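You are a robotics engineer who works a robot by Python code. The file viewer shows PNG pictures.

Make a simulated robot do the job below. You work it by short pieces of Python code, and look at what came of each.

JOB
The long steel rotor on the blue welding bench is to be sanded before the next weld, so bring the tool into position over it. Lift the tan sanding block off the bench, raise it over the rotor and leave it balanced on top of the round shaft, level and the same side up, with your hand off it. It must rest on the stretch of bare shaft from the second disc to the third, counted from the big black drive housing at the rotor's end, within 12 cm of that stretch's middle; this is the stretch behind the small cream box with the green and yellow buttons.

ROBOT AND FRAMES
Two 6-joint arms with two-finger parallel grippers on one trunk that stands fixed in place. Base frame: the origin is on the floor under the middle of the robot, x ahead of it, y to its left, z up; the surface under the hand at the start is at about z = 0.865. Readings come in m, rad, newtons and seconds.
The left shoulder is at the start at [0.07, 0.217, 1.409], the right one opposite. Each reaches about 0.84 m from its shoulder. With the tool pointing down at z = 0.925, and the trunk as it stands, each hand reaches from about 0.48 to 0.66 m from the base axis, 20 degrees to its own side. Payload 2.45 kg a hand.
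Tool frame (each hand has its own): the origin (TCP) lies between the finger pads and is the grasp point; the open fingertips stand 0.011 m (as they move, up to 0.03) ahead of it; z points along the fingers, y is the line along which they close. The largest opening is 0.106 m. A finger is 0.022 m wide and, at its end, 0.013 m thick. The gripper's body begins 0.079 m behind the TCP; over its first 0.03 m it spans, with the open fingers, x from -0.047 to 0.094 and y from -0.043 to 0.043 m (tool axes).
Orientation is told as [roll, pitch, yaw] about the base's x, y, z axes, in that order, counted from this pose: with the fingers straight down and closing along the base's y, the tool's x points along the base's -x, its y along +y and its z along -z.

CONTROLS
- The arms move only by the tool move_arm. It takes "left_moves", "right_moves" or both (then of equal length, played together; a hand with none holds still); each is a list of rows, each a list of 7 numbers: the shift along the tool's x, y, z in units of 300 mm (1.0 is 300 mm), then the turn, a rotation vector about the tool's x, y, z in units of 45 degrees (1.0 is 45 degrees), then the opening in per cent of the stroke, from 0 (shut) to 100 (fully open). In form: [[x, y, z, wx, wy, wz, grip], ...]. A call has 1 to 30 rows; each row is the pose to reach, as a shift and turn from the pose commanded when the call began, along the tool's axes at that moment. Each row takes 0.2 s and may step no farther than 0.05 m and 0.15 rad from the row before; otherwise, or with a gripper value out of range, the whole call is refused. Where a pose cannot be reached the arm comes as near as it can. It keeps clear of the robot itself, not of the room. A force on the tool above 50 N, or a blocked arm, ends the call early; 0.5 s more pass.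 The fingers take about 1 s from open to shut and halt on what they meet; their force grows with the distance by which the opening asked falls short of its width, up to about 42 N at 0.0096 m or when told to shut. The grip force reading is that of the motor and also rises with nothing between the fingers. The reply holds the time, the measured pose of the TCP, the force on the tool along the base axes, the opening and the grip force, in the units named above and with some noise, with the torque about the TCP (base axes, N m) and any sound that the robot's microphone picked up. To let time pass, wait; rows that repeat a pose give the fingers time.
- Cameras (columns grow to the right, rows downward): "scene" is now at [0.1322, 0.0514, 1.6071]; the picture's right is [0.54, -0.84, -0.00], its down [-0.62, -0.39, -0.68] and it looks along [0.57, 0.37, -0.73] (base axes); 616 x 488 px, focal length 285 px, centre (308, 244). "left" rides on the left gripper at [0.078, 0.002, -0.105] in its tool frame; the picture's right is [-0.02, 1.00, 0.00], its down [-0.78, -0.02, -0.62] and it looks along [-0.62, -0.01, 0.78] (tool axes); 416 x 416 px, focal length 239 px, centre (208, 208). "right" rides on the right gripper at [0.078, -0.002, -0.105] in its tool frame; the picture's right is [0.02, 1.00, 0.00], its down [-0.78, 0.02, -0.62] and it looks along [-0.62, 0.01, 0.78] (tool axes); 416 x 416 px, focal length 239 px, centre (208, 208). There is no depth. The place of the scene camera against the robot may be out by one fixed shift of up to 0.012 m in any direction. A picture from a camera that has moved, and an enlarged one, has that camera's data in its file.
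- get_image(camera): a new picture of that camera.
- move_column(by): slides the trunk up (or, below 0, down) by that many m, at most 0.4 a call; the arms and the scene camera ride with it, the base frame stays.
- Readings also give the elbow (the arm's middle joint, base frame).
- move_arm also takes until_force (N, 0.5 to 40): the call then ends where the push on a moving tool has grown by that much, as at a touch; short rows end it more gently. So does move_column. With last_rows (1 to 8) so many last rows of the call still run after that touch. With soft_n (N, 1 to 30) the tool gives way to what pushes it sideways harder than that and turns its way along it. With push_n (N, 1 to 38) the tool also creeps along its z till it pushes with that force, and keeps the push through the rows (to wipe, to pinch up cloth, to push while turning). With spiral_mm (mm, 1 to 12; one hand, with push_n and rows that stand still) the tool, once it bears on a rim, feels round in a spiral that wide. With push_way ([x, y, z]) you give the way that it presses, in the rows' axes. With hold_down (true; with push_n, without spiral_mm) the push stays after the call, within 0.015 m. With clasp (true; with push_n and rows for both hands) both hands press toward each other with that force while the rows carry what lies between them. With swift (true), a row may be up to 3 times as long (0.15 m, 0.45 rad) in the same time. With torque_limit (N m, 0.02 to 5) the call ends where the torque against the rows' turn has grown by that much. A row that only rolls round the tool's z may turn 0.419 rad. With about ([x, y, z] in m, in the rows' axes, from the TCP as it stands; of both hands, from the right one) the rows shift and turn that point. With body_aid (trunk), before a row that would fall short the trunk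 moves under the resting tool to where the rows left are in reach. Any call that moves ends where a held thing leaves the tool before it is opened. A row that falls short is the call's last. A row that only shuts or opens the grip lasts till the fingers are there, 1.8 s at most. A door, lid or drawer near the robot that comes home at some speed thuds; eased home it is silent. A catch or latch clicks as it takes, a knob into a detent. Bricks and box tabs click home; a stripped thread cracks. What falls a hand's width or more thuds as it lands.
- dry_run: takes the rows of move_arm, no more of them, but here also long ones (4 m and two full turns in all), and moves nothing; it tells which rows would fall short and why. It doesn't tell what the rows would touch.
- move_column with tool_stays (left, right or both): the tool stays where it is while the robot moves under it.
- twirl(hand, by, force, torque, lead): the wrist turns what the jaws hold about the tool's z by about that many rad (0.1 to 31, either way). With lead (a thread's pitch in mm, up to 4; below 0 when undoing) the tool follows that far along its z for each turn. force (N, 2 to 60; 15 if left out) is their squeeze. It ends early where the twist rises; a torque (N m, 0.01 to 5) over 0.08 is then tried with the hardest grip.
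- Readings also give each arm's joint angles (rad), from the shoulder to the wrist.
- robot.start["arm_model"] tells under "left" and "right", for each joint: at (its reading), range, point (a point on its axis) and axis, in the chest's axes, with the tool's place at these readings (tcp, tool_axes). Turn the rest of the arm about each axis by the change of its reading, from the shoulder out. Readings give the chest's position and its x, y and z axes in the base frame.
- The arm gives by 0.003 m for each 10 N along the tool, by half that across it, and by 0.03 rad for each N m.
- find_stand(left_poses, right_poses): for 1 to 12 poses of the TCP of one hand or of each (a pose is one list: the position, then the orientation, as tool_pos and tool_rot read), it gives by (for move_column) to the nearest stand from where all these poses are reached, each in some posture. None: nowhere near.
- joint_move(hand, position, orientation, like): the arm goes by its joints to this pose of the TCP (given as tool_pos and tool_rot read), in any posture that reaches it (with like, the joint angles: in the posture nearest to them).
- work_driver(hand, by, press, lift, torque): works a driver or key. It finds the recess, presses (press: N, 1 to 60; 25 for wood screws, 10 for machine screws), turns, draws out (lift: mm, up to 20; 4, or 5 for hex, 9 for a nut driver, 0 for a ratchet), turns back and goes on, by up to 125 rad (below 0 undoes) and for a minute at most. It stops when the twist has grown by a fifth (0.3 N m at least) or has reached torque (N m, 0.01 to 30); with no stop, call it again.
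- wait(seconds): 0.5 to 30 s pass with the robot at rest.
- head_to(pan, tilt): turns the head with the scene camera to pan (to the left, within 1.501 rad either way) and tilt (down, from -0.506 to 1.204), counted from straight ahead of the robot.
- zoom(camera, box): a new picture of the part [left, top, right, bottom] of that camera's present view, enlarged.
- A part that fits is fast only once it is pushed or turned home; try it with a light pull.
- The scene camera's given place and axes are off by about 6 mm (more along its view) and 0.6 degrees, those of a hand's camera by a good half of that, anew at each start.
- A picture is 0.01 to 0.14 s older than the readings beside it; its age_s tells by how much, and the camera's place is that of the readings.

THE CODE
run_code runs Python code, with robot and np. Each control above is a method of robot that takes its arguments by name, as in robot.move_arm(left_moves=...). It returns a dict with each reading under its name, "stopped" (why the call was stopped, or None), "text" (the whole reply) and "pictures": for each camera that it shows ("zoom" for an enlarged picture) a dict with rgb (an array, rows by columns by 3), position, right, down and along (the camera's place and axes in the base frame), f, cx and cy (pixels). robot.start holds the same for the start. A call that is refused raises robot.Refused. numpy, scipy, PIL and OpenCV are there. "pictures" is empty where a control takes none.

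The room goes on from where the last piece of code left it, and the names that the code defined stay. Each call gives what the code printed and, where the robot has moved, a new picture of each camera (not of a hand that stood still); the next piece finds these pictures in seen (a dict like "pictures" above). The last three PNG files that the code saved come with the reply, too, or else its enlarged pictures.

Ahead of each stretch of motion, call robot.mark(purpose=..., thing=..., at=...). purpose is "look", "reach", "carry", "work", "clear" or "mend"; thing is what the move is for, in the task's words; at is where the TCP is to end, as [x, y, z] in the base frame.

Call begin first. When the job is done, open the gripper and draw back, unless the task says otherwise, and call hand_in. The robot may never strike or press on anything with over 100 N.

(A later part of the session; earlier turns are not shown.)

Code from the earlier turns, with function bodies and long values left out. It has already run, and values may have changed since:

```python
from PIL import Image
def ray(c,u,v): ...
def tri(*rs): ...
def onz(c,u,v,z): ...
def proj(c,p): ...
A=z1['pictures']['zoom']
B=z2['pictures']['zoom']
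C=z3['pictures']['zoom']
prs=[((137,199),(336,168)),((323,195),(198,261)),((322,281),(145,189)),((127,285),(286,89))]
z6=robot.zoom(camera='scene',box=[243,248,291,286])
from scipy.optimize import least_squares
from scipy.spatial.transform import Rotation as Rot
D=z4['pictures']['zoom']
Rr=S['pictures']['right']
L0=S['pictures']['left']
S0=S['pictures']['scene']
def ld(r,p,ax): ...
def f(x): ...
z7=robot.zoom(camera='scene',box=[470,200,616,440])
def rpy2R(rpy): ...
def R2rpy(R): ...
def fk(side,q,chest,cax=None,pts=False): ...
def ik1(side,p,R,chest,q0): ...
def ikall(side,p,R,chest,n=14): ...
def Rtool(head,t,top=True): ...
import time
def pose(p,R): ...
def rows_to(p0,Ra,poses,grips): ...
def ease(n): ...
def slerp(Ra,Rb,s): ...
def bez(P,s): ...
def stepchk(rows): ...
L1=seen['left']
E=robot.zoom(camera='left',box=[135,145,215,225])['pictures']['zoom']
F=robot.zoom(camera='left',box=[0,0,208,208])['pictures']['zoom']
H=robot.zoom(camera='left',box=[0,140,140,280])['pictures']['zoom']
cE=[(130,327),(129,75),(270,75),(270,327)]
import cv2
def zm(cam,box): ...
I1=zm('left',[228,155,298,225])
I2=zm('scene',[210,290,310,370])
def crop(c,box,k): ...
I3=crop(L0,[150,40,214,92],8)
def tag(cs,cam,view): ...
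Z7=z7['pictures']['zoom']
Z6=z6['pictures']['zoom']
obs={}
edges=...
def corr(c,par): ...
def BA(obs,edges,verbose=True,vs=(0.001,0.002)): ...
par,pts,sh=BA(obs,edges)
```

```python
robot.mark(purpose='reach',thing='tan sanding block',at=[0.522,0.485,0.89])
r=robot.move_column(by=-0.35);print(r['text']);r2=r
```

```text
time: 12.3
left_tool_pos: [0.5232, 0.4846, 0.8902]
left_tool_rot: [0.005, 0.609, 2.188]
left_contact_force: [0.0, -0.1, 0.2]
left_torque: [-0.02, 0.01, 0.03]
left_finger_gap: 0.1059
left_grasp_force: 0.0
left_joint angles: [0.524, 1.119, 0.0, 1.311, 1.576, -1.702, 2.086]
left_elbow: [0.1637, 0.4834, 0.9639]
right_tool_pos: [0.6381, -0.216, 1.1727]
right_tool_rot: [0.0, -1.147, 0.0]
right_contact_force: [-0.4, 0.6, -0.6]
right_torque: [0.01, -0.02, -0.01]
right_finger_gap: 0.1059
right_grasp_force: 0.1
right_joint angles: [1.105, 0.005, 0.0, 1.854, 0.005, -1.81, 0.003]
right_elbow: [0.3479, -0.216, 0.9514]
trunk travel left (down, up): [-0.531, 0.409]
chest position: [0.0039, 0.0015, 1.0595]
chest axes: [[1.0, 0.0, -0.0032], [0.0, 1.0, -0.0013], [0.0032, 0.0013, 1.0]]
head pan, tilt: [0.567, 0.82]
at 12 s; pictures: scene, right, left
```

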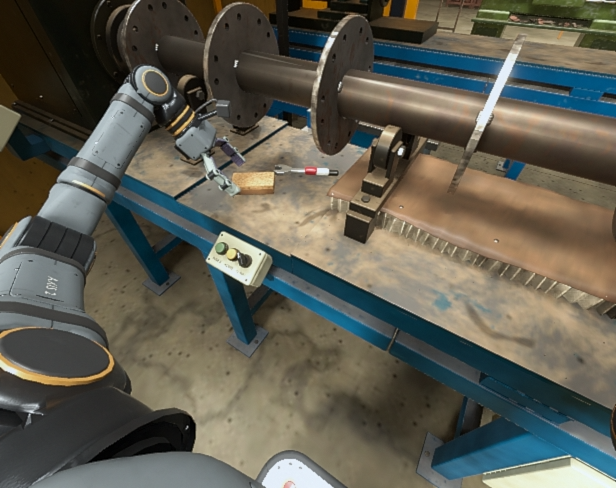

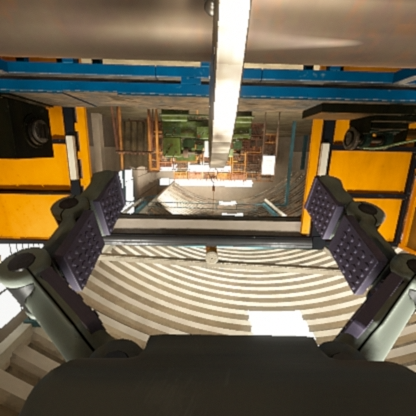

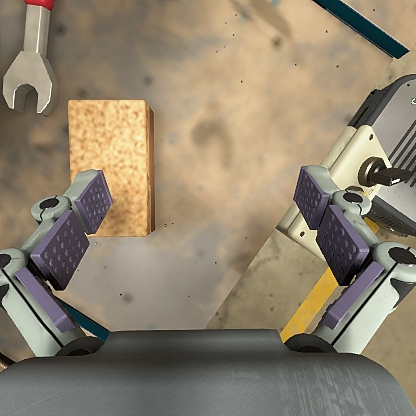

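```python
L2=seen['left'];S2=seen['scene'];R2=seen['right']
J1=zm('left',[50,90,210,250]);J2=zm('scene',[220,150,300,214]);J3=zm('scene',[200,0,400,160])
tag([L2,J1],'left','L2');tag([S2,J2,J3],'scene','S2');tag([R2],'right','R2')
for n in pts:
    print(n,proj(corr(L2,par),pts[n]),proj(corr(J1,par),pts[n]),proj(corr(J2,par),pts[n]))
```

```text
top0 [ 73.2565 237.7602] [ 60.4894 384.1716] [105.462  176.5484]
top1 [ 68.2995 100.7507] [47.602  27.9698] [416.0823 170.8358]
top2 [146.0251 100.619 ] [249.6756  27.6275] [408.1219 274.567 ]
top3 [148.1468 237.6753] [255.1918 383.9509] [ 79.0738 280.884 ]
b1 [165.9513 226.5199] [301.4803 354.9486] [105.7807 359.2491]
b2 [105.4838 269.2271] [144.275  465.9802] [ 15.342  262.0953]
b3 [ 95.3905 244.8681] [118.0342 402.6508] [ 84.1253 246.3387]
b4 [243.6421  80.8942] [503.4635 -23.6539] [484.5796 487.4364]
b5 [173.4961 224.7108] [321.0956 350.2454] [107.8165 372.0877]
s1 [372.5813 137.3474] [838.6839 123.1151] [305.9219 793.4589]
s2 [303.8093 234.7421] [659.8881 376.3251] [ 17.771  645.1456]
s3 [330.9194 256.0133] [730.37   431.6266] [-82.5852 827.0621]
s4 [392.3242 171.9039] [890.012  212.9561] [201.8994 990.172 ]
wend [  47.7267 -114.9807] [  -5.8837 -532.8958] [904.3697 171.8587]
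r1 [  854.3098 -1272.335 ] [ 2091.0973 -3541.8231] [3055.1684 1012.8558]
r2 [ 1231.0732 -1911.4063] [ 3070.619  -5203.3014] [4329.9186 1441.8836]
r3 [ 1693.731  -2402.0556] [ 4273.4519 -6478.9076] [3915.7399 1374.4122]
r4 [ 570.8619 -792.9186] [ 1354.1802 -2295.4208] [2108.2375  692.6037]
at 12 s; pictures: 056_zoom.png, 057_zoom.png, 058_zoom.png
```

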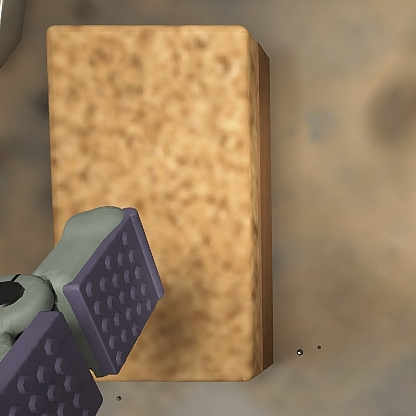

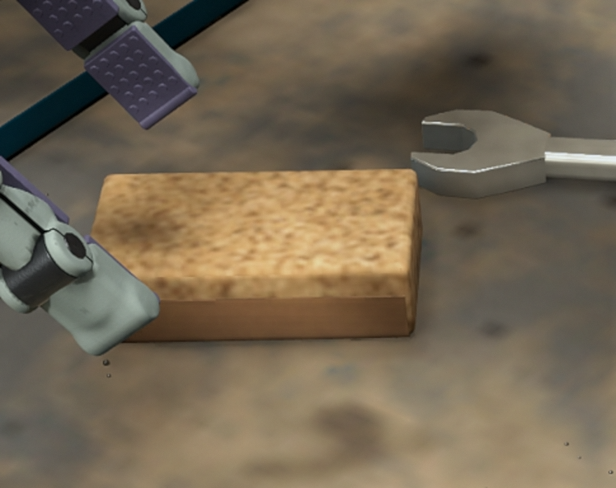

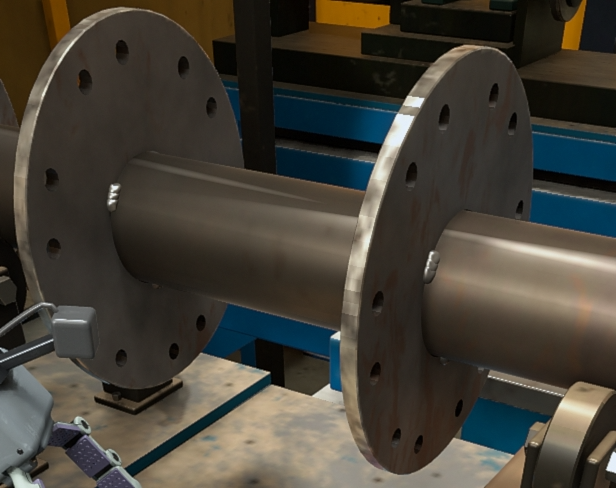

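```python
J4=zm('left',[70,200,190,320]);J5=zm('scene',[195,225,285,295]);J6=zm('scene',[400,180,616,300])
tag([J4],'left','L2');tag([J5,J6],'scene','S2')
for n in pts:
    print(n,proj(corr(J4,par),pts[n]),proj(corr(J5,par),pts[n]),proj(corr(J6,par),pts[n]))
```

```text
top0 [ 11.2816 130.8704] [ 263.0798 -350.4303] [-475.0465   53.3333]
top1 [  -5.903  -344.1035] [ 541.8928 -355.5579] [-358.8673   51.1966]
top2 [ 263.5502 -344.56  ] [ 534.7476 -262.4487] [-361.8446   89.9945]
top3 [270.9057 130.5762] [ 239.3938 -256.7786] [-484.9163   92.3572]
b1 [332.6287  91.9033] [ 263.3658 -186.438 ] [-474.9273  121.6676]
b2 [123.0048 239.9574] [ 182.188  -273.6434] [-508.7535   85.3298]
b3 [ 88.0142 155.5114] [ 243.9279 -287.7865] [-483.0269   79.4365]
b4 [ 601.9613 -412.9406] [603.376  -71.3769] [-333.2477  169.6127]
b5 [358.7844  85.6318] [ 265.1932 -174.9141] [-474.1659  126.4695]
s1 [1048.9578 -217.2329] [443.0128 203.3091] [-400.0698  284.0722]
s2 [810.5442 120.4075] [184.3683  70.183 ] [-507.845   228.5996]
s3 [904.5276 194.1489] [ 94.2885 233.4713] [-545.3805  296.6406]
s4 [1117.4008  -97.4353] [349.6421 379.8789] [-438.9766  357.6475]
wend [  -77.223  -1091.9845] [ 980.1801 -354.6398] [-176.2363   51.5792]
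r1 [ 2718.9768 -5104.2106] [2910.7388  400.24  ] [628.2126 366.1318]
r2 [ 4025.1109 -7319.6933] [4054.9557  785.3357] [1104.9989  526.5982]
r3 [ 5629.0172 -9020.6384] [3683.1886  724.7733] [950.0864 501.3623]
r4 [ 1736.3415 -3442.207 ] [2060.7728  112.7814] [274.0383 246.35  ]
at 12 s; pictures: 059_zoom.png, 060_zoom.png, 061_zoom.png
```

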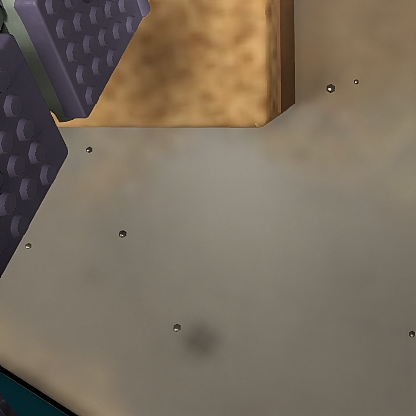

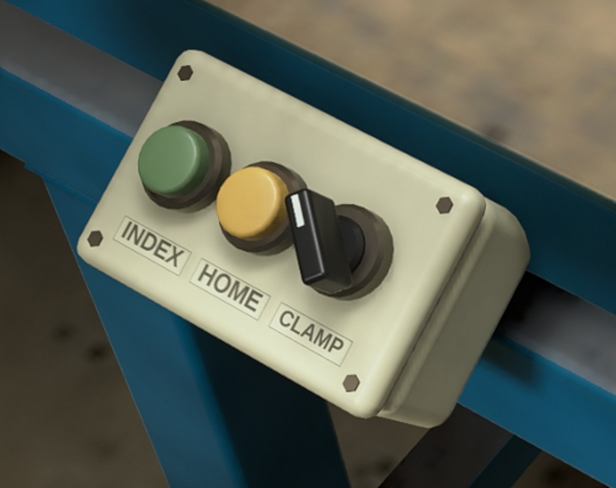

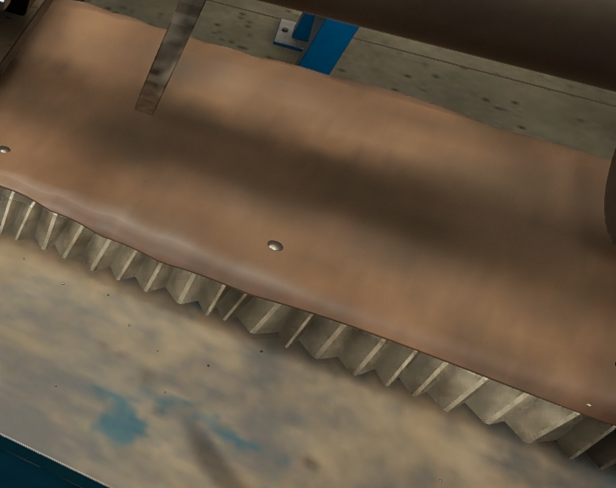

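```python
obs['top0']+=[(J2,105,175)];obs['top1']+=[(J1,47,26),(J2,416,169)];obs['top2']+=[(J1,249,26),(J2,409,275)];obs['top3']+=[(J1,250,381)]
obs['b1']+=[(J4,331,88.5),(J2,106,362.5)];obs['b2']+=[(J4,122.5,233.5)];obs['b3']+=[(J4,89,149.5)];obs['b5']+=[(J4,356,81.5),(J2,108.5,375)]
obs['s1']+=[(J5,444.5,205)];obs['s2']+=[(J5,185,73)];obs['s3']+=[(J5,95.5,238)];obs['s4']+=[(J5,351,383)];obs['r4']+=[(J6,275,245)]
edges+=[(J3,170,154),(J3,350,189),(J3,160,286),(J3,330,329)]
par,pts,sh=BA(obs,edges)
T=np.array([pts['top%d'%i] for i in range(4)]);bc=T.mean(0)
dl=(T[1]-T[0]+T[2]-T[3])/2;dw=(T[0]-T[3]+T[1]-T[2])/2
print(bc,np.linalg.norm(dl),np.linalg.norm(dw),np.degrees(np.arctan2(dl[1],dl[0])),np.degrees(np.arctan2(dw[1],dw[0])))
print('bottom corner',tri(ray(corr(J1,par),270,57),ray(corr(J2,par),410,336)))
# fingertip corners in tool frame
p2=np.array(r2['left_tool_pos']);Rt2=rpy2R(r2['left_tool_rot'])
for a,b in [((135,209),(197,91)),((164,295),(146,128))]:
    p,e=tri(ray(corr(J1,par),*a),ray(corr(J2,par),*b));print(Rt2.T@(p-p2),e)
```

```text
cost 17.158718971205147 215 2.1590449780879326
scene [ 0.0032 -0.0086  0.0073 -0.0006  0.0042  0.0041]
left [ 0.0021  0.0006  0.0009 -0.0054  0.0051  0.0007]
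right [-0.0014 -0.0001 -0.0012  0.0012 -0.002  -0.0044]
L0 [ 0.0001  0.     -0.0001 -0.0004  0.0005  0.0001]
L1 [ 0.     -0.0001  0.0003  0.0002  0.0003  0.0006]
L2 [ 0.0001  0.0001 -0.0002 -0.0002 -0.0003 -0.0007]
R0 [-0.0001 -0.     -0.0001  0.0001 -0.0002 -0.0004]
S0 [ 0.0002 -0.0002  0.      0.0004  0.0003 -0.0003]
S2 [-0.0001  0.      0.0001 -0.0004 -0.      0.0006]
top0 [0.5927 0.5728 0.8261] [0.0018 0.0015 0.0029]
top1 [0.6534 0.4824 0.8262] [0.0017 0.0014 0.0029]
top2 [0.6029 0.4479 0.8256] [0.0016 0.0014 0.0029]
top3 [0.5424 0.5389 0.8258] [0.0017 0.0015 0.0029]
b1 [0.5366 0.5284 0.7998] [0.0016 0.0014 0.003 ]
b2 [0.5615 0.5933 0.7998] [0.0018 0.0015 0.003 ]
b3 [0.5814 0.5789 0.7998] [0.0018 0.0015 0.003 ]
b4 [0.5515 0.3818 0.7999] [0.0017 0.0015 0.003 ]
b5 [0.532  0.5231 0.7997] [0.0016 0.0014 0.003 ]
s1 [0.4247 0.3534 0.7941] [0.0015 0.0015 0.0031]
s2 [0.4246 0.463  0.7942] [0.0015 0.0015 0.0031]
s3 [0.3724 0.463  0.7615] [0.0016 0.0016 0.0033]
s4 [0.372  0.3529 0.7622] [0.0015 0.0016 0.0032]
wend [0.7686 0.3477 0.8084] [0.0024 0.0017 0.0041]
r1 [ 0.6513 -0.24    0.8658] [0.004  0.0029 0.0064]
r2 [ 0.6503 -0.4263  0.8715] [0.0049 0.0056 0.0086]
r3 [ 0.581  -0.3253  0.9088] [0.0034 0.0035 0.0061]
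r4 [ 0.6524 -0.0515  0.8607] [0.0034 0.0022 0.0035]
shaft [ 0.7209  1.0334  0.0443 -0.0017] [0.002  0.0028 0.0003 0.0044]
[0.5979 0.5105 0.8259] 0.10907040557341958 0.060932228240704885 -56.253037036868555 34.16000988012103
bottom corner (array([0.6012, 0.4487, 0.8016]), [0.0002965968444608, 0.00029659684446089877])
[ 0.0133 -0.0525  0.0076] [0.0002645074029946791, 0.0002645074029947136]
[-0.0087 -0.0524  0.0074] [0.0004166194245617185, 0.00041661942456155146]
at 12 s; pictures: none, as the robot has not moved
```

```python
def cylhit(c,u,v,sh,R=None):
    o,d=ray(corr(c,par),u,v);R=sh[2] if R is None else R
    oo=o[[0,2]]-sh[:2];dd=d[[0,2]];a=dd@dd;b=oo@dd;cc=oo@oo-R*R
    t=(-b-np.sqrt(max(b*b-a*cc,0)))/a;return o+t*d
ax=np.array([0,1.,0]);pa_=np.array([sh[0],0.46,sh[1]])
print('disc R',[abs(ld(ray(corr(c,par),u,v),pa_,ax)) for c,u,v in [(C,345,52),(C,350,311),(C,70,56),(C,78,315),(J3,120,7),(J3,470,45)]])
print('disc2 face',cylhit(J3,113,225,sh),cylhit(C,345,195,sh),'disc3 face',cylhit(C,73,195,sh),cylhit(J3,424,305,sh))
print('rim',cylhit(C,360,190,sh,.128),cylhit(C,373,190,sh,.128),cylhit(C,36,190,sh,.128),cylhit(C,50,190,sh,.128))
def box(x,y,z,n=5): return np.array(np.meshgrid(np.linspace(*x,n),np.linspace(*y,n),np.linspace(*z,n))).reshape(3,-1).T
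def handpts(gap):
    h=gap/2;s=h/0.058-0.174;adv=0.03-0.058*(1-np.sqrt(1-s*s));P=[]
    for sg in (1,-1):
        P+=[box((-.011,.011),(sg*h,sg*(h+.013)),(adv-.03,adv)),box((-.014,.014),(sg*h,sg*(h+.025)),(adv-.065,adv-.025))]
    fing=np.vstack(P)
    body=np.vstack([box((-.047,.047),(-.043,.043),(-.16,-.079)),box((.047,.10),(-.025,.025),(-.14,-.079)),box((-.04,.04),(-.045,.045),(-.26,-.16))])
    return fing,body
def sdcyl(P,y0,y1,R):
    a=np.hypot(P[:,0]-sh[0],P[:,2]-sh[1])-R;b=np.abs(P[:,1]-(y0+y1)/2)-(y1-y0)/2
    return np.minimum(np.maximum(a,b),0)+np.hypot(np.maximum(a,0),np.maximum(b,0))
def clear(P): return np.array([sdcyl(P,.573,.592,.13).min(),sdcyl(P,.305,.325,.13).min(),sdcyl(P,-1,1,sh[2]).min()])
hd=-56.1;dB=np.array([np.cos(np.radians(hd)),np.sin(np.radians(hd)),0]);RB=np.c_[dB,np.cross([0,0,1],dB),[0,0,1]];cB=np.array([bc[0],bc[1],0.813]);hB=np.array([.055,.031,.013])
def sdbox(P):
    q=np.abs((P-cB)@RB)-hB;return (np.linalg.norm(np.maximum(q,0),axis=1)+np.minimum(q.max(1),0)).min()
Rg2=Rtool(hd,35);G=np.array([bc[0],bc[1],0.8305])-0.008*dB;print(G)
ch2=np.array(r2['chest position'])
n=10;ss=ease(n)
ps=[(bez([p2,[G[0]-.035,G[1]-.016,0.868],[G[0],G[1],0.866],[G[0],G[1],0.852],G],s),slerp(Rt2,Rg2,s)) for s in ss]
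gs=[100-18*s for s in ss]
q=np.array(r2['left_joint angles'])
for (p,R),g in zip(ps,gs):
    fg,bd=handpts(g*.00106);q,e=ik1('left',p,R,ch2,q)
    print(p,clear(fg@R.T+p),clear(bd@R.T+p),round(sdbox(fg@R.T+p),4),q,round(e,4))
rows=rows_to(p2,Rt2,ps,gs);print(stepchk(rows),robot.dry_run(left_moves=rows)['text'])
```

```text
disc R [np.float64(0.1271768496768757), np.float64(0.12772632996650732), np.float64(0.12825964491929315), np.float64(0.12753339947810197), np.float64(0.12759173789787365), np.float64(0.1280194476157005)]
disc2 face [0.6772 0.5864 1.0406] [0.7049 0.587  1.0747] disc3 face [0.7008 0.3308 1.0729] [0.6767 0.3197 1.0359]
rim [0.6489 0.5865 1.1392] [0.649  0.5972 1.1393] [0.6452 0.32   1.1366] [0.6453 0.3315 1.1367]
[0.5934 0.5172 0.8305]
[0.5266 0.4862 0.8881] [0.0475 0.1849 0.1254] [0.0594 0.1336 0.1097] 0.0463 [ 0.5733  1.0684  0.      1.2605  1.5127 -1.732   2.0592] 0.0
[0.5365 0.4908 0.8827] [0.0417 0.1839 0.121 ] [0.0487 0.1337 0.101 ] 0.0403 [ 0.6388  1.0118  0.      1.1926  1.434  -1.7631  2.0193] 0.0
[0.5511 0.4976 0.876 ] [0.0337 0.183  0.1149] [0.0331 0.1353 0.0885] 0.0328 [ 0.7351  0.9402  0.      1.0833  1.323  -1.795   1.9533] 0.0
[0.567  0.505  0.8692] [0.0263 0.183  0.1096] [0.0165 0.1388 0.0756] 0.025 [ 0.8444  0.8734  0.      0.9463  1.2032 -1.8113  1.8707] 0.0
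[0.5803 0.5111 0.8623] [0.023  0.1841 0.1078] [0.0036 0.1431 0.0659] 0.0173 [ 0.9441  0.8234  0.      0.8078  1.0989 -1.8065  1.7889] 0.0
[0.5886 0.515  0.8546] [0.0253 0.1868 0.1107] [-0.0017  0.1463  0.0612] 0.0135 [ 1.0127  0.793   0.      0.6989  1.0288 -1.7883  1.7248] 0.0
[0.5923 0.5167 0.8462] [0.0316 0.1901 0.1171] [-0.0038  0.148   0.0607] 0.0132 [ 1.042   0.7783  0.      0.6363  0.9962 -1.7685  1.685 ] 0.0
[0.5933 0.5171 0.8383] [0.0389 0.1937 0.1243] [-0.0028  0.1488  0.0628] 0.0132 [ 1.0448  0.7723  0.      0.6096  0.9878 -1.753   1.6637] 0.0
[0.5934 0.5172 0.8326] [0.0445 0.1965 0.1299] [-0.0011  0.1492  0.0648] 0.0127 [ 1.0407  0.7697  0.      0.5985  0.9872 -1.7428  1.6524] 0.0
[0.5934 0.5172 0.8305] [0.0465 0.1975 0.1319] [-0.0005  0.1494  0.0656] 0.0125 [ 1.0389  0.7689  0.      0.5949  0.9872 -1.7391  1.6486] 0.0
(np.float64(0.018773404158292088), np.float64(0.003571586376293698)) every row is in reach
at 12 s; pictures: scene
```

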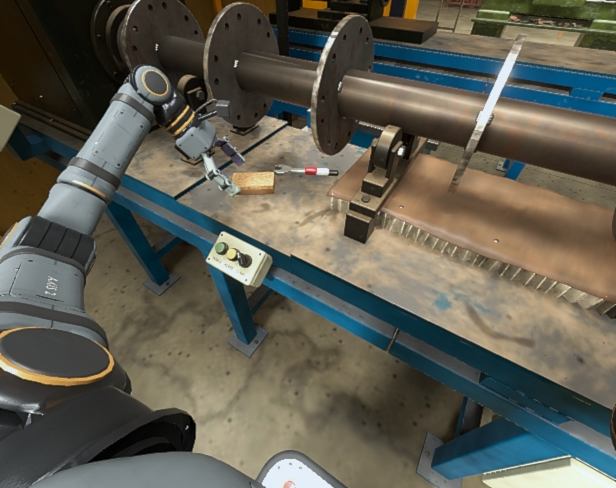

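```python
K=zm('scene',[90,50,280,200]);tag([K],'scene','S2');Kc=corr(K,par)
im=cv2.resize(K['rgb'],None,fx=2,fy=2,interpolation=cv2.INTER_CUBIC);Image.fromarray(im).save('a.png');im=im.copy()
def line(im,c,P,col,k=2):
    uv=np.array([proj(c,p)*k for p in P]).round().astype(np.int32);cv2.polylines(im,[uv],False,col,1,cv2.LINE_AA)
th=np.linspace(0,2*np.pi,60)
W=lambda P:np.array(P)@Rt2.T+p2
line(im,Kc,W([[0,0,0],[0,0,-.26]]),(255,0,0))
for z in (-.079,-.11): line(im,Kc,W([[-.047,-.043,z],[.047,-.043,z],[.047,.043,z],[-.047,.043,z],[-.047,-.043,z]]),(0,255,0))
for z in (-.14,-.17,-.217): line(im,Kc,W(np.c_[.04*np.cos(th),.04*np.sin(th),z+0*th]),(255,255,0))
Image.fromarray(im).save('b.png')
```

```text
at 12 s; pictures: a.png, b.png
```

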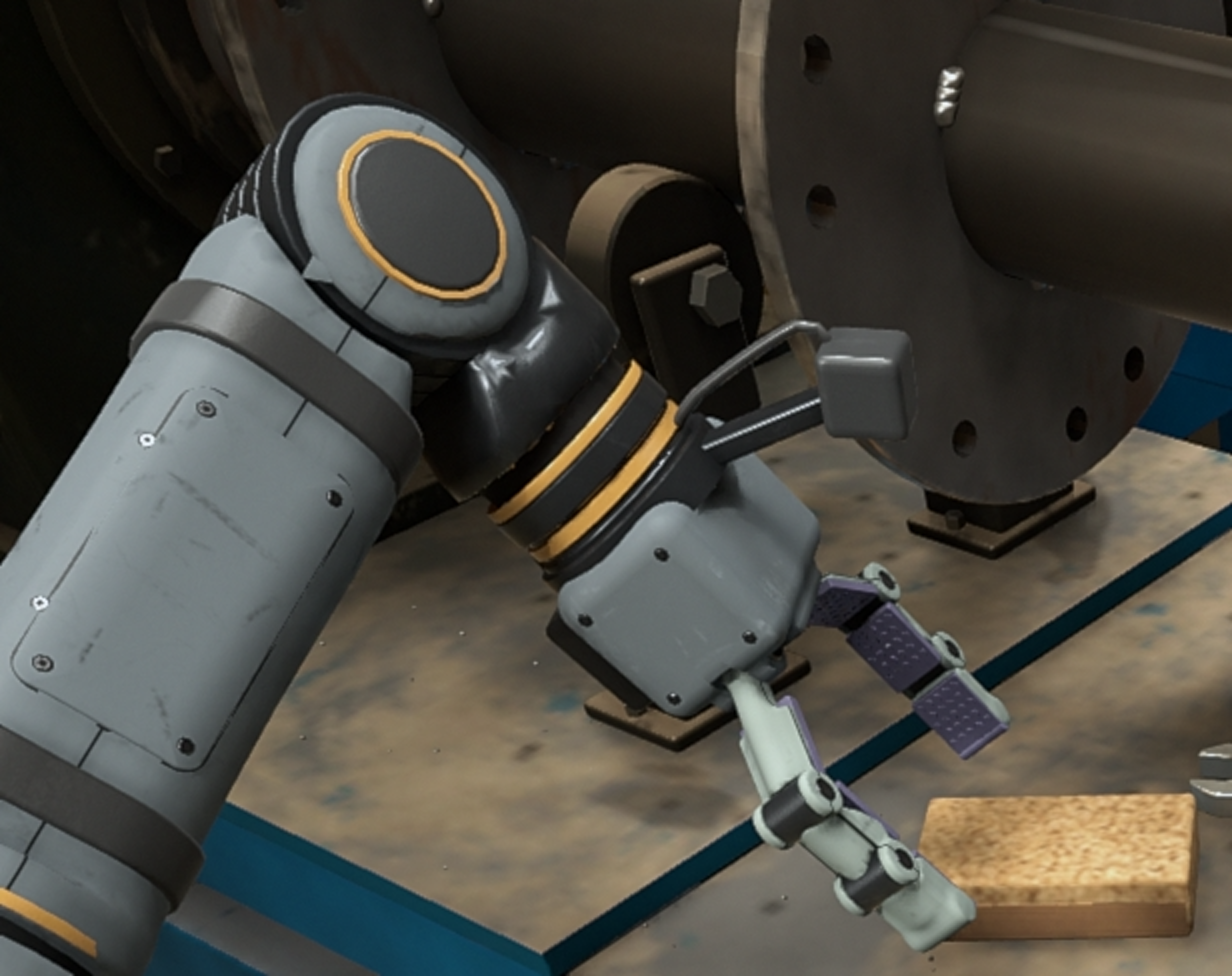

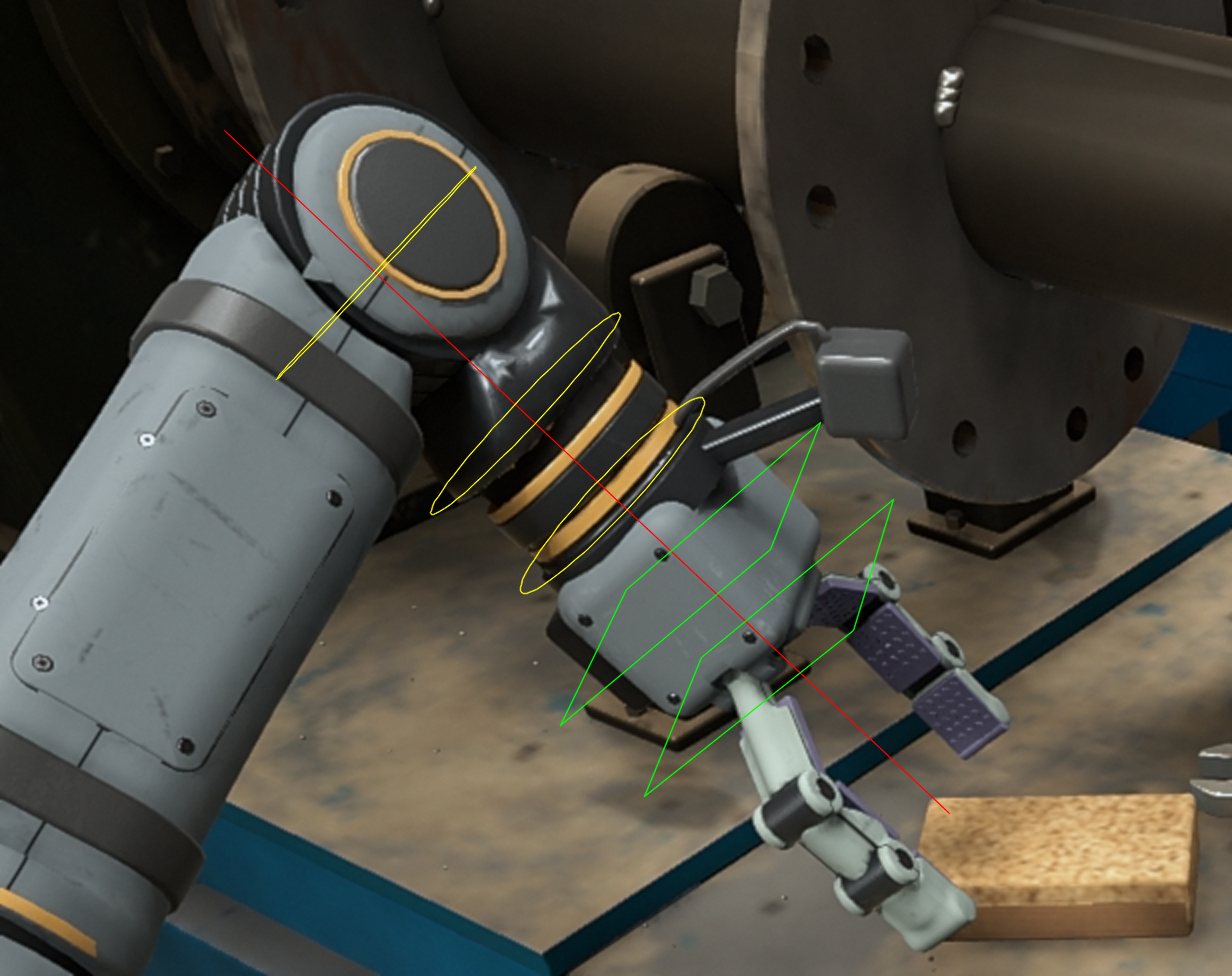

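```python
th=np.linspace(0,2*np.pi,24,endpoint=False)
BODY=np.vstack([box((-.047,.034),(-.043,.043),(-.128,-.079)),box((.034,.097),(-.017,.017),(-.13,-.085))]+[np.c_[R_*np.cos(th),R_*np.sin(th),z+0*th] for z,R_ in [(-.135,.039),(-.15,.039),(-.165,.039),(-.18,.04),(-.195,.048),(-.217,.055),(-.24,.05)]])
_hp=handpts
def handpts2(gap): return _hp(gap)[0],BODY
def clear(P): return np.array([sdcyl(P,.586,.598,.128).min(),sdcyl(P,.319,.332,.128).min(),sdcyl(P,-1,1,sh[2]).min()])
n=9;ss=ease(n)
ps=[(bez([p2,[G[0]-.035,G[1]-.016,0.864],[G[0],G[1],0.860],[G[0],G[1],0.848],G],s),slerp(Rt2,Rg2,s)) for s in ss]
gs=[100-18*s for s in ss]
for (p,R),g in zip(ps,gs):
    fg,bd=handpts2(g*.00106)
    print(p,clear(fg@R.T+p),clear(bd@R.T+p),round(sdbox(fg@R.T+p),4))
rows=rows_to(p2,Rt2,ps,gs);print(stepchk(rows),robot.dry_run(left_moves=rows)['text'])
```

```text
[0.5274 0.4866 0.8872] [0.0569 0.1822 0.1253] [0.0684 0.135  0.1184] 0.0453
[0.5394 0.4922 0.8796] [0.0504 0.1813 0.1207] [0.0562 0.1356 0.1078] 0.037
[0.5564 0.5001 0.8706] [0.0419 0.1807 0.1151] [0.0395 0.1383 0.0935] 0.027
[0.5734 0.508  0.8621] [0.0353 0.1816 0.1115] [0.0238 0.143  0.0803] 0.0174
[0.5856 0.5136 0.854 ] [0.0337 0.1836 0.1123] [0.0138 0.1474 0.0721] 0.0114
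[0.5915 0.5163 0.8459] [0.0377 0.1864 0.1174] [0.0105 0.1499 0.0697] 0.0128
[0.5932 0.5171 0.8382] [0.0442 0.1898 0.1243] [0.0116 0.1509 0.0709] 0.0133
[0.5934 0.5172 0.8326] [0.0496 0.1926 0.1298] [0.0139 0.1512 0.0729] 0.0127
[0.5934 0.5172 0.8305] [0.0516 0.1937 0.1319] [0.0149 0.1514 0.0736] 0.0125
(np.float64(0.02078284649424549), np.float64(0.004014015260732871)) every row is in reach
at 12 s; pictures: scene
```

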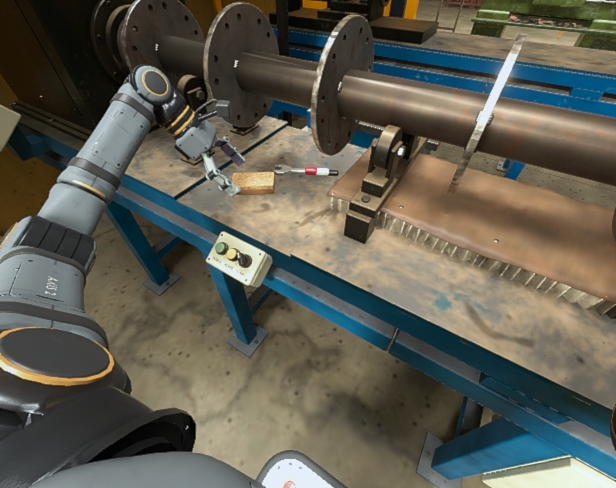

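```python
robot.mark(purpose='reach',thing='tan sanding block',at=[float(a) for a in G])
r=robot.move_arm(left_moves=rows);print(r['text']);r3=r
```

```text
time: 14.8
left_tool_pos: [0.5927, 0.5181, 0.8302]
left_tool_rot: [-0.003, 0.614, 2.159]
left_contact_force: [-0.4, 0.9, 0.3]
left_torque: [-0.01, 0.0, 0.0]
left_finger_gap: 0.0857
left_grasp_force: 0.0
left_joint angles: [0.998, 0.784, 0.0, 0.658, 1.028, -1.749, 1.676]
left_elbow: [0.262, 0.4283, 0.9691]
right_tool_pos: [0.6397, -0.2165, 1.1719]
right_tool_rot: [0.0, -1.145, 0.0]
right_contact_force: [-0.4, 0.2, -0.5]
right_torque: [0.0, 0.03, 0.04]
right_finger_gap: 0.1059
right_grasp_force: 0.1
right_joint angles: [1.103, 0.003, 0.0, 1.855, 0.003, -1.812, 0.002]
right_elbow: [0.3479, -0.216, 0.9514]
left joints allow a turn about the tool's z of: [4.538, -1.222]
trunk travel left (down, up): [-0.531, 0.409]
chest position: [0.0043, 0.0015, 1.0596]
chest axes: [[1.0, 0.0, -0.0036], [0.0, 1.0, -0.0013], [0.0036, 0.0013, 1.0]]
head pan, tilt: [0.567, 0.82]
at 15 s; pictures: scene, left
```

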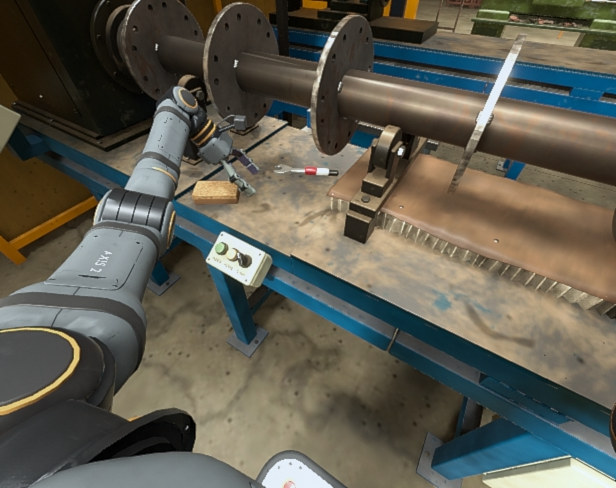

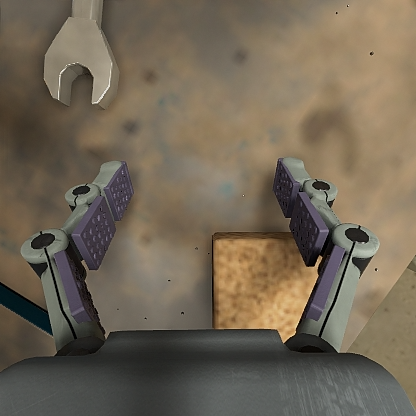

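```python
L3=seen['left'];S3=seen['scene']
M1=zm('scene',[180,145,270,217]);M2=zm('left',[150,190,330,370])
time.sleep(1.0)
M3=robot.get_image(camera='left')['pictures']['left']
tag([L3,M2,M3],'left','L3');tag([S3,M1],'scene','S3')
print(np.abs(M3['rgb'].astype(float)-L3['rgb']).mean())
```

```text
13.297221708579881
at 15 s; pictures: 069_zoom.png, 070_zoom.png
```

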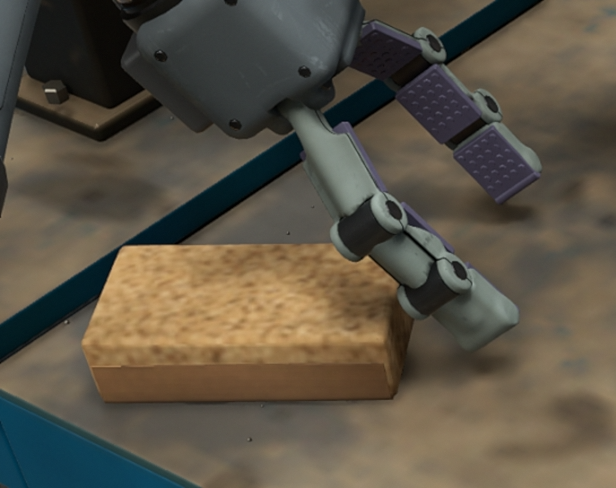

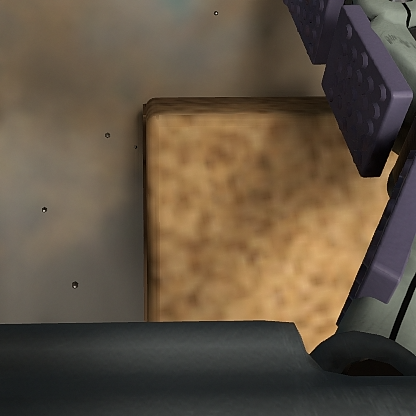

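```python
M1c=corr(M1,par);M2c=corr(M2,par)
zt=0.826
for uv in [(121,245),(82,345),(384,343)]: print('top',onz(M1c,*uv,zt))
for uv in [(104,401),(394,398)]: print('bot',onz(M1c,*uv,0.7995))
for uv in [(148,113),(335,112),(150,320)]: print('hand top',onz(M2c,*uv,zt-.001))
for uv in [(145,99),(325,97),(143,105),(145,320)]: print('hand bot',onz(M2c,*uv,0.7995))
for n in ('b2','b3'): print(proj(M2c,pts[n]))
M4=zm('scene',[180,145,270,217]);Image.fromarray(M3['rgb']).save('a.png');Image.fromarray(M4['rgb']).save('b.png')
```

```text
top [0.5163 0.6272 0.826 ]
top [0.4653 0.5926 0.826 ]
top [0.524  0.5012 0.826 ]
bot [0.466  0.5931 0.7995]
bot [0.5245 0.5032 0.7995]
hand top [0.5748 0.5337 0.825 ]
hand top [0.5365 0.5086 0.825 ]
hand top [0.5458 0.5776 0.825 ]
hand bot [0.5748 0.5346 0.7995]
hand bot [0.5311 0.5056 0.7995]
hand bot [0.5743 0.5364 0.7995]
hand bot [0.5385 0.5907 0.7995]
[ 75.4173 287.1034]
[ 44.5891 211.9609]
at 15 s; pictures: a.png, b.png
```

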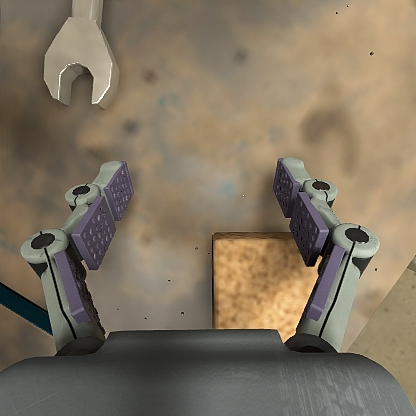

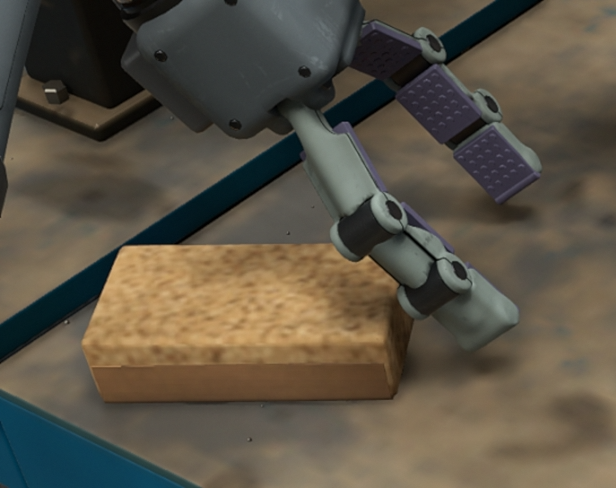

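```python
p3c=G.copy();R3c=Rg2.copy()
bc=np.array([0.5200,0.5638,0.826]);hd=-57.0
dB=np.array([np.cos(np.radians(hd)),np.sin(np.radians(hd)),0]);RB=np.c_[dB,np.cross([0,0,1],dB),[0,0,1]];cB=np.array([bc[0],bc[1],0.813])
Rg3=Rtool(hd,35);G3=np.array([bc[0],bc[1],0.8305])-0.008*dB
dd=RB.T@(G3-p3c);print(G3,dd)
side=RB[:,1]*dd[1];up=np.array([0,0,1.])
ss=ease(9)
ps=[(bez([p3c,p3c+side*.7+up*.02,p3c+side*1.05+up*.02-0.005*dB,G3+0.04*dB+up*.008,G3],s),slerp(R3c,Rg3,s)) for s in ss]
gs=[82]*9;q=np.array(r3['left_joint angles'])
for (p,R),g in zip(ps,gs):
    fg,bd=handpts2(0.0857);q,e=ik1('left',p,R,ch2,q)
    print(p,clear(fg@R.T+p),clear(bd@R.T+p),round(sdbox(fg@R.T+p),4),round(sdbox(bd@R.T+p),4),q,round(e,4))
rows=rows_to(p3c,R3c,ps,gs);print(stepchk(rows),robot.dry_run(left_moves=rows)['text'])
```

```text
[0.5156 0.5705 0.8305] [-0.0871 -0.0362  0.    ]
[0.5909 0.5156 0.8328] [0.052  0.1926 0.1315] [0.0164 0.1499 0.0752] 0.0107 0.0446 [ 1.0091  0.7779  0.      0.6413  1.0136 -1.749   1.6723] 0.0
[0.584  0.5118 0.8383] [0.0523 0.1906 0.13  ] [0.021  0.1467 0.0796] 0.0128 0.05 [ 0.9426  0.8019  0.      0.7432  1.0756 -1.7673  1.7255] 0.0
[0.5742 0.509  0.8435] [0.0544 0.1909 0.1307] [0.0277 0.1451 0.0868] 0.0152 0.0553 [ 0.8716  0.8358  0.      0.8431  1.147  -1.7794  1.7768] 0.0
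[0.5626 0.5116 0.8456] [0.0578 0.1977 0.1358] [0.0351 0.1499 0.0969] 0.0118 0.0573 [ 0.812   0.8753  0.      0.9063  1.212  -1.7816  1.8012] 0.0
[0.5498 0.522  0.8435] [0.0633 0.2129 0.1453] [0.0452 0.1636 0.1096] 0.0096 0.0553 [ 0.7712  0.9158  0.      0.9199  1.2614 -1.7788  1.7876] 0.0
[0.5369 0.5383 0.839 ] [0.0734 0.2332 0.1571] [0.0587 0.1836 0.1233] 0.0115 0.0508 [ 0.7537  0.9502  0.      0.8893  1.2886 -1.778   1.7424] 0.0
[0.5258 0.5548 0.8345] [0.0845 0.2529 0.168 ] [0.0599 0.2035 0.1353] 0.0118 0.0497 [ 0.7574  0.9733  0.      0.8367  1.293  -1.7819  1.6863] 0.0
[0.5183 0.5665 0.8315] [0.0932 0.2666 0.1753] [0.0636 0.2173 0.1434] 0.0118 0.0538 [ 0.7695  0.9853  0.      0.7912  1.2859 -1.7869  1.6428] 0.0
[0.5156 0.5705 0.8305] [0.0965 0.2713 0.1778] [0.0654 0.2222 0.1462] 0.0118 0.056 [ 0.7755  0.9889  0.      0.7739  1.2816 -1.789   1.6268] 0.0
(np.float64(0.021230327610021086), np.float64(0.002727659196338463)) every row is in reach
at 15 s; pictures: scene
```

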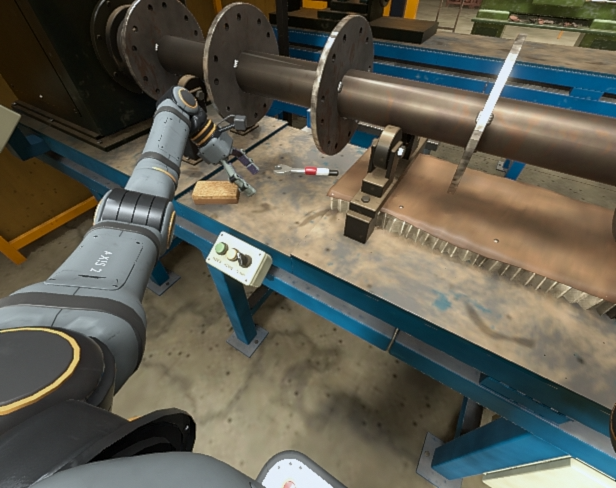

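```python
robot.mark(purpose='reach',thing='tan sanding block, at its new place',at=[float(a) for a in G3])
r=robot.move_arm(left_moves=rows);print(r['text']);r4=r
```

```text
time: 17.1
left_tool_pos: [0.5157, 0.57, 0.8303]
left_tool_rot: [-0.004, 0.612, 2.143]
left_contact_force: [0.5, -0.3, 0.0]
left_torque: [0.04, -0.01, -0.03]
left_finger_gap: 0.0857
left_grasp_force: 0.1
left_joint angles: [0.737, 1.009, 0.0, 0.815, 1.326, -1.782, 1.644]
left_elbow: [0.1998, 0.4685, 0.9588]
right_tool_pos: [0.6397, -0.2166, 1.1717]
right_tool_rot: [0.0, -1.145, 0.0]
right_contact_force: [0.5, 0.3, -0.4]
right_torque: [-0.02, -0.03, -0.01]
right_finger_gap: 0.1059
right_grasp_force: 0.0
right_joint angles: [1.101, 0.005, 0.0, 1.855, 0.005, -1.81, 0.003]
right_elbow: [0.3479, -0.216, 0.9514]
left joints allow a turn about the tool's z of: [4.538, -1.222]
trunk travel left (down, up): [-0.531, 0.409]
chest position: [0.004, 0.0017, 1.0596]
chest axes: [[1.0, 0.0, -0.0033], [0.0, 1.0, -0.0015], [0.0033, 0.0015, 1.0]]
head pan, tilt: [0.567, 0.82]
at 17 s; pictures: scene, left
```

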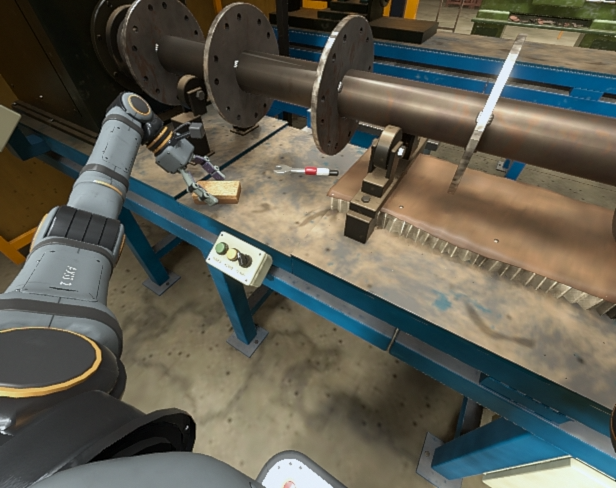

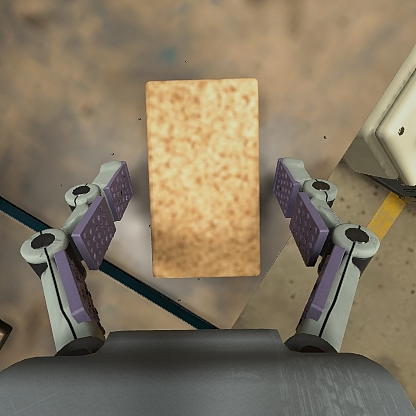

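```python
L4=seen['left'];tag([L4],'left','L4')
GR=51
r=robot.move_arm(left_moves=[[0,0,0,0,0,0,GR]]);print(r['text']);r5=r
N1=zm('scene',[175,150,255,214]);N2=zm('left',[90,65,320,295])
```

```text
time: 18.4
left_tool_pos: [0.5155, 0.57, 0.8308]
left_tool_rot: [-0.002, 0.612, 2.145]
left_contact_force: [0.9, 1.2, 1.0]
left_mean force: [-0.52, 0.12, 0.36]
left_torque: [0.0, 0.02, 0.01]
left_finger_gap: 0.0621
left_grasp_force: 25.2
left_joint angles: [0.742, 1.007, 0.0, 0.812, 1.323, -1.785, 1.644]
left_elbow: [0.1985, 0.4696, 0.962]
right_tool_pos: [0.6395, -0.2166, 1.1719]
right_tool_rot: [0.0, -1.145, 0.0]
right_contact_force: [-0.1, 0.5, -1.0]
right_mean force: [-0.16, -0.04, -0.12]
right_torque: [0.02, 0.01, 0.01]
right_finger_gap: 0.1059
right_grasp_force: 0.1
right_joint angles: [1.101, 0.005, 0.0, 1.854, 0.005, -1.81, 0.003]
right_elbow: [0.3479, -0.216, 0.9514]
left joints allow a turn about the tool's z of: [4.538, -1.222]
trunk travel left (down, up): [-0.531, 0.409]
chest position: [0.0038, 0.0017, 1.0597]
chest axes: [[1.0, 0.0, -0.0031], [0.0, 1.0, -0.0015], [0.0031, 0.0015, 1.0]]
head pan, tilt: [0.567, 0.82]
at 18 s; pictures: scene, left, 078_zoom.png, 079_zoom.png
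```

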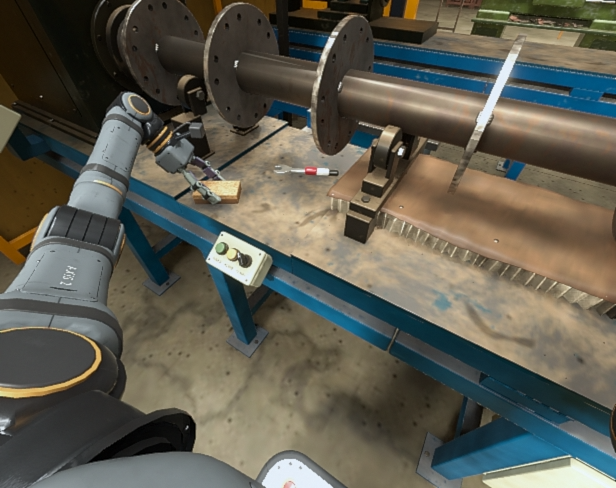

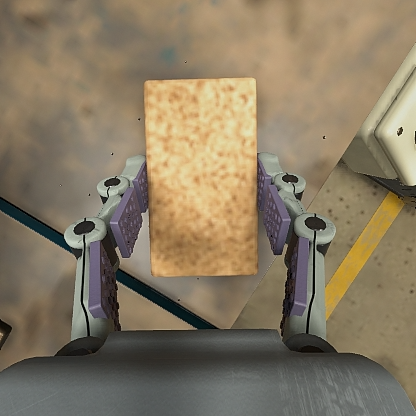

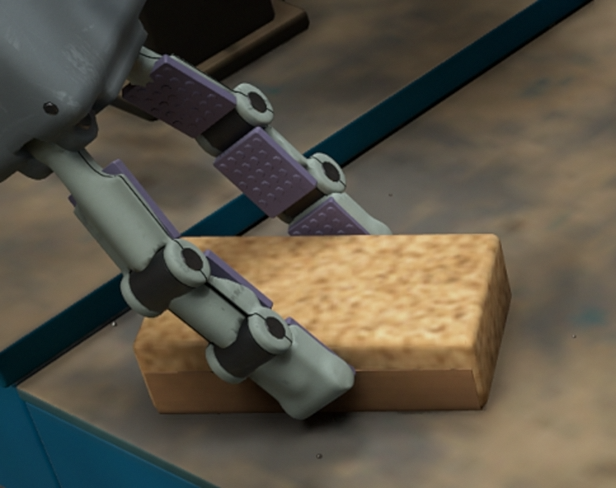

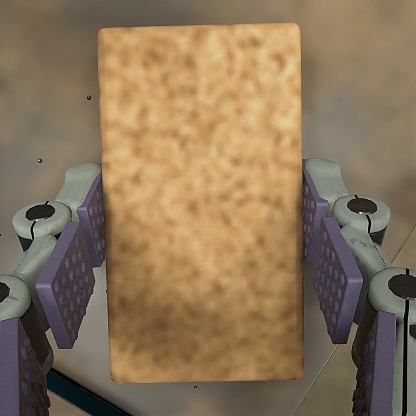

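```python
L5=seen['left'];tag([L5,N2],'left','L5');tag([N1],'scene','S5')
N2c=corr(N2,par);N1c=corr(N1,par)
p5=np.array(r5['left_tool_pos']);Rt5=rpy2R(r5['left_tool_rot'])
Tc=np.array([onz(N2c,*uv,0.825) for uv in [(97,27),(300,22.5),(304,379),(111,383.5)]]);print(Tc,Tc.mean(0),[np.linalg.norm(Tc[i]-Tc[(i+1)%4]) for i in range(4)])
print('scene',[onz(N1c,*uv,0.7995) for uv in [(158,413),(483,409)]],onz(N1c,498,234,.826))
bt=Rt5.T@(np.r_[Tc.mean(0)[:2],0.813]-p5);dl=(Tc[0]+Tc[1]-Tc[2]-Tc[3]);dl/=np.linalg.norm(dl)
RBt=Rt5.T@np.c_[dl,np.cross(up,dl),up];print(bt,RBt,np.degrees(np.arctan2(dl[1],dl[0])))
BLK=box((-.055,.055),(-.031,.031),(-.013,.013),9)@RBt.T+bt
LIFT=0.26;ch3=ch2+[0,0,LIFT]
print(np.min([clear(np.vstack([BLK,*handpts2(.062)])@Rg3.T+G3+up*h) for h in np.linspace(0,LIFT,27)],0))
pA=G3+up*LIFT;Rp=Rtool(0,35)
Pp=np.array([sh[0],0.459,sh[1]+sh[2]+0.0135])-Rp@bt;print(Pp)
Hv=Pp+up*0.02
ss=ease(14)
ps=[(bez([pA,pA+[0.01,-0.06,0.05],Hv+[-0.09,0,0.03],Hv+[0,0,0.025],Hv],s),Rtool(hd*(1-s),35)) for s in ss]
q=np.array(r5['left_joint angles'])
for p,R in ps:
    fg,bd=handpts2(0.062);q,e=ik1('left',p,R,ch3,q)
    print(p,clear(fg@R.T+p),clear(bd@R.T+p),clear(BLK@R.T+p),q,round(e,4))
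```

```text
[[0.5773 0.532  0.825 ]
 [0.5256 0.4987 0.825 ]
 [0.4655 0.5907 0.825 ]
 [0.5169 0.6245 0.825 ]] [0.5213 0.5615 0.825 ] [np.float64(0.0615050294806213), np.float64(0.10983152704290858), np.float64(0.06149640083709404), np.float64(0.1104095818172)]
scene [array([0.4662, 0.5926, 0.7995]), array([0.5247, 0.5032, 0.7995])] [0.5761 0.5358 0.826 ]
[-0.0018 -0.0002  0.0205] [[ 0.8185 -0.0034  0.5745]
 [-0.003  -1.     -0.0016]
 [ 0.5745 -0.0004 -0.8185]] -56.864885996547905
[0.0238 0.18   0.0991]
[0.7106 0.4588 1.109 ]
[0.5162 0.5675 1.093 ] [0.0359 0.2177 0.1167] [0.1016 0.2478 0.185 ] [0.0451 0.1776 0.1009] [ 0.7469  0.9991  0.      0.8131  1.3106 -1.7787  1.6629] 0.0
[0.5188 0.5588 1.0999] [0.0384 0.208  0.1165] [0.1048 0.2421 0.1885] [0.0479 0.1684 0.0987] [ 0.6797  1.0248  0.      0.9103  1.377  -1.7458  1.7596] 0.0
[0.5256 0.5451 1.1101] [0.0409 0.1919 0.1142] [0.1083 0.2324 0.192 ] [0.0518 0.1535 0.0933] [ 0.6126  1.0514  0.      1.0266  1.436  -1.6942  1.8943] 0.0
[0.5388 0.5281 1.1217] [0.0423 0.1697 0.1081] [0.1094 0.2188 0.1931] [0.0553 0.1341 0.0836] [ 0.5824  1.0548  0.      1.1302  1.4426 -1.6428  2.0482] 0.0
[0.5597 0.5099 1.1327] [0.0421 0.1437 0.0977] [0.1071 0.2026 0.1897] [0.0578 0.1138 0.0698] [ 0.6082  1.0129  0.      1.2     1.3714 -1.6141  2.2052] 0.0
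[0.5872 0.4927 1.1415] [0.0459 0.1177 0.0843] [0.1015 0.1859 0.1822] [0.06   0.0982 0.0548] [ 0.6783  0.9263  0.      1.2249  1.2331 -1.6083  2.3458] 0.0
[0.6184 0.4787 1.147 ] [0.0528 0.0976 0.0704] [0.0938 0.1631 0.1712] [0.0632 0.0886 0.0437] [ 0.7652  0.8189  0.      1.2052  1.0633 -1.6031  2.4576] 0.0
[0.6491 0.4688 1.1488] [0.0587 0.0826 0.0565] [0.0879 0.142  0.1583] [0.0717 0.0837 0.0402] [ 0.8471  0.717   0.      1.1527  0.8965 -1.5802  2.545 ] 0.0
[0.6751 0.4629 1.1473] [0.0631 0.0738 0.0464] [0.0853 0.1262 0.1457] [0.0809 0.0833 0.0388] [ 0.9118  0.6358  0.      1.0883  0.7547 -1.5397  2.6207] 0.0
[0.6937 0.46   1.1435] [0.0659 0.0708 0.0391] [0.0853 0.114  0.135 ] [0.0871 0.0858 0.0349] [ 0.9527  0.5791  0.      1.035   0.6463 -1.4948  2.6934] 0.0
[0.7046 0.459  1.1385] [0.0681 0.07   0.0333] [0.0868 0.1041 0.1272] [0.0912 0.0895 0.03  ] [ 0.9687  0.5441  0.      1.0073  0.5704 -1.4587  2.7627] 0.0
[0.7093 0.4588 1.1337] [0.0697 0.0703 0.0284] [0.0889 0.0968 0.1222] [0.094  0.093  0.0251] [ 0.9664  0.5253  0.      1.004   0.5222 -1.4368  2.822 ] 0.0
[0.7105 0.4588 1.1302] [0.0708 0.0706 0.025 ] [0.0906 0.0924 0.1197] [0.0956 0.0953 0.0217] [ 0.9577  0.5169  0.      1.0118  0.496  -1.4269  2.8623] 0.0
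[0.7106 0.4588 1.129 ] [0.0712 0.0708 0.0238] [0.0913 0.0909 0.1189] [0.0958 0.0958 0.0204] [ 0.9534  0.5147  0.      1.0164  0.4878 -1.4242  2.8766] 0.0
at 18 s; pictures: none, as the robot has not moved
```

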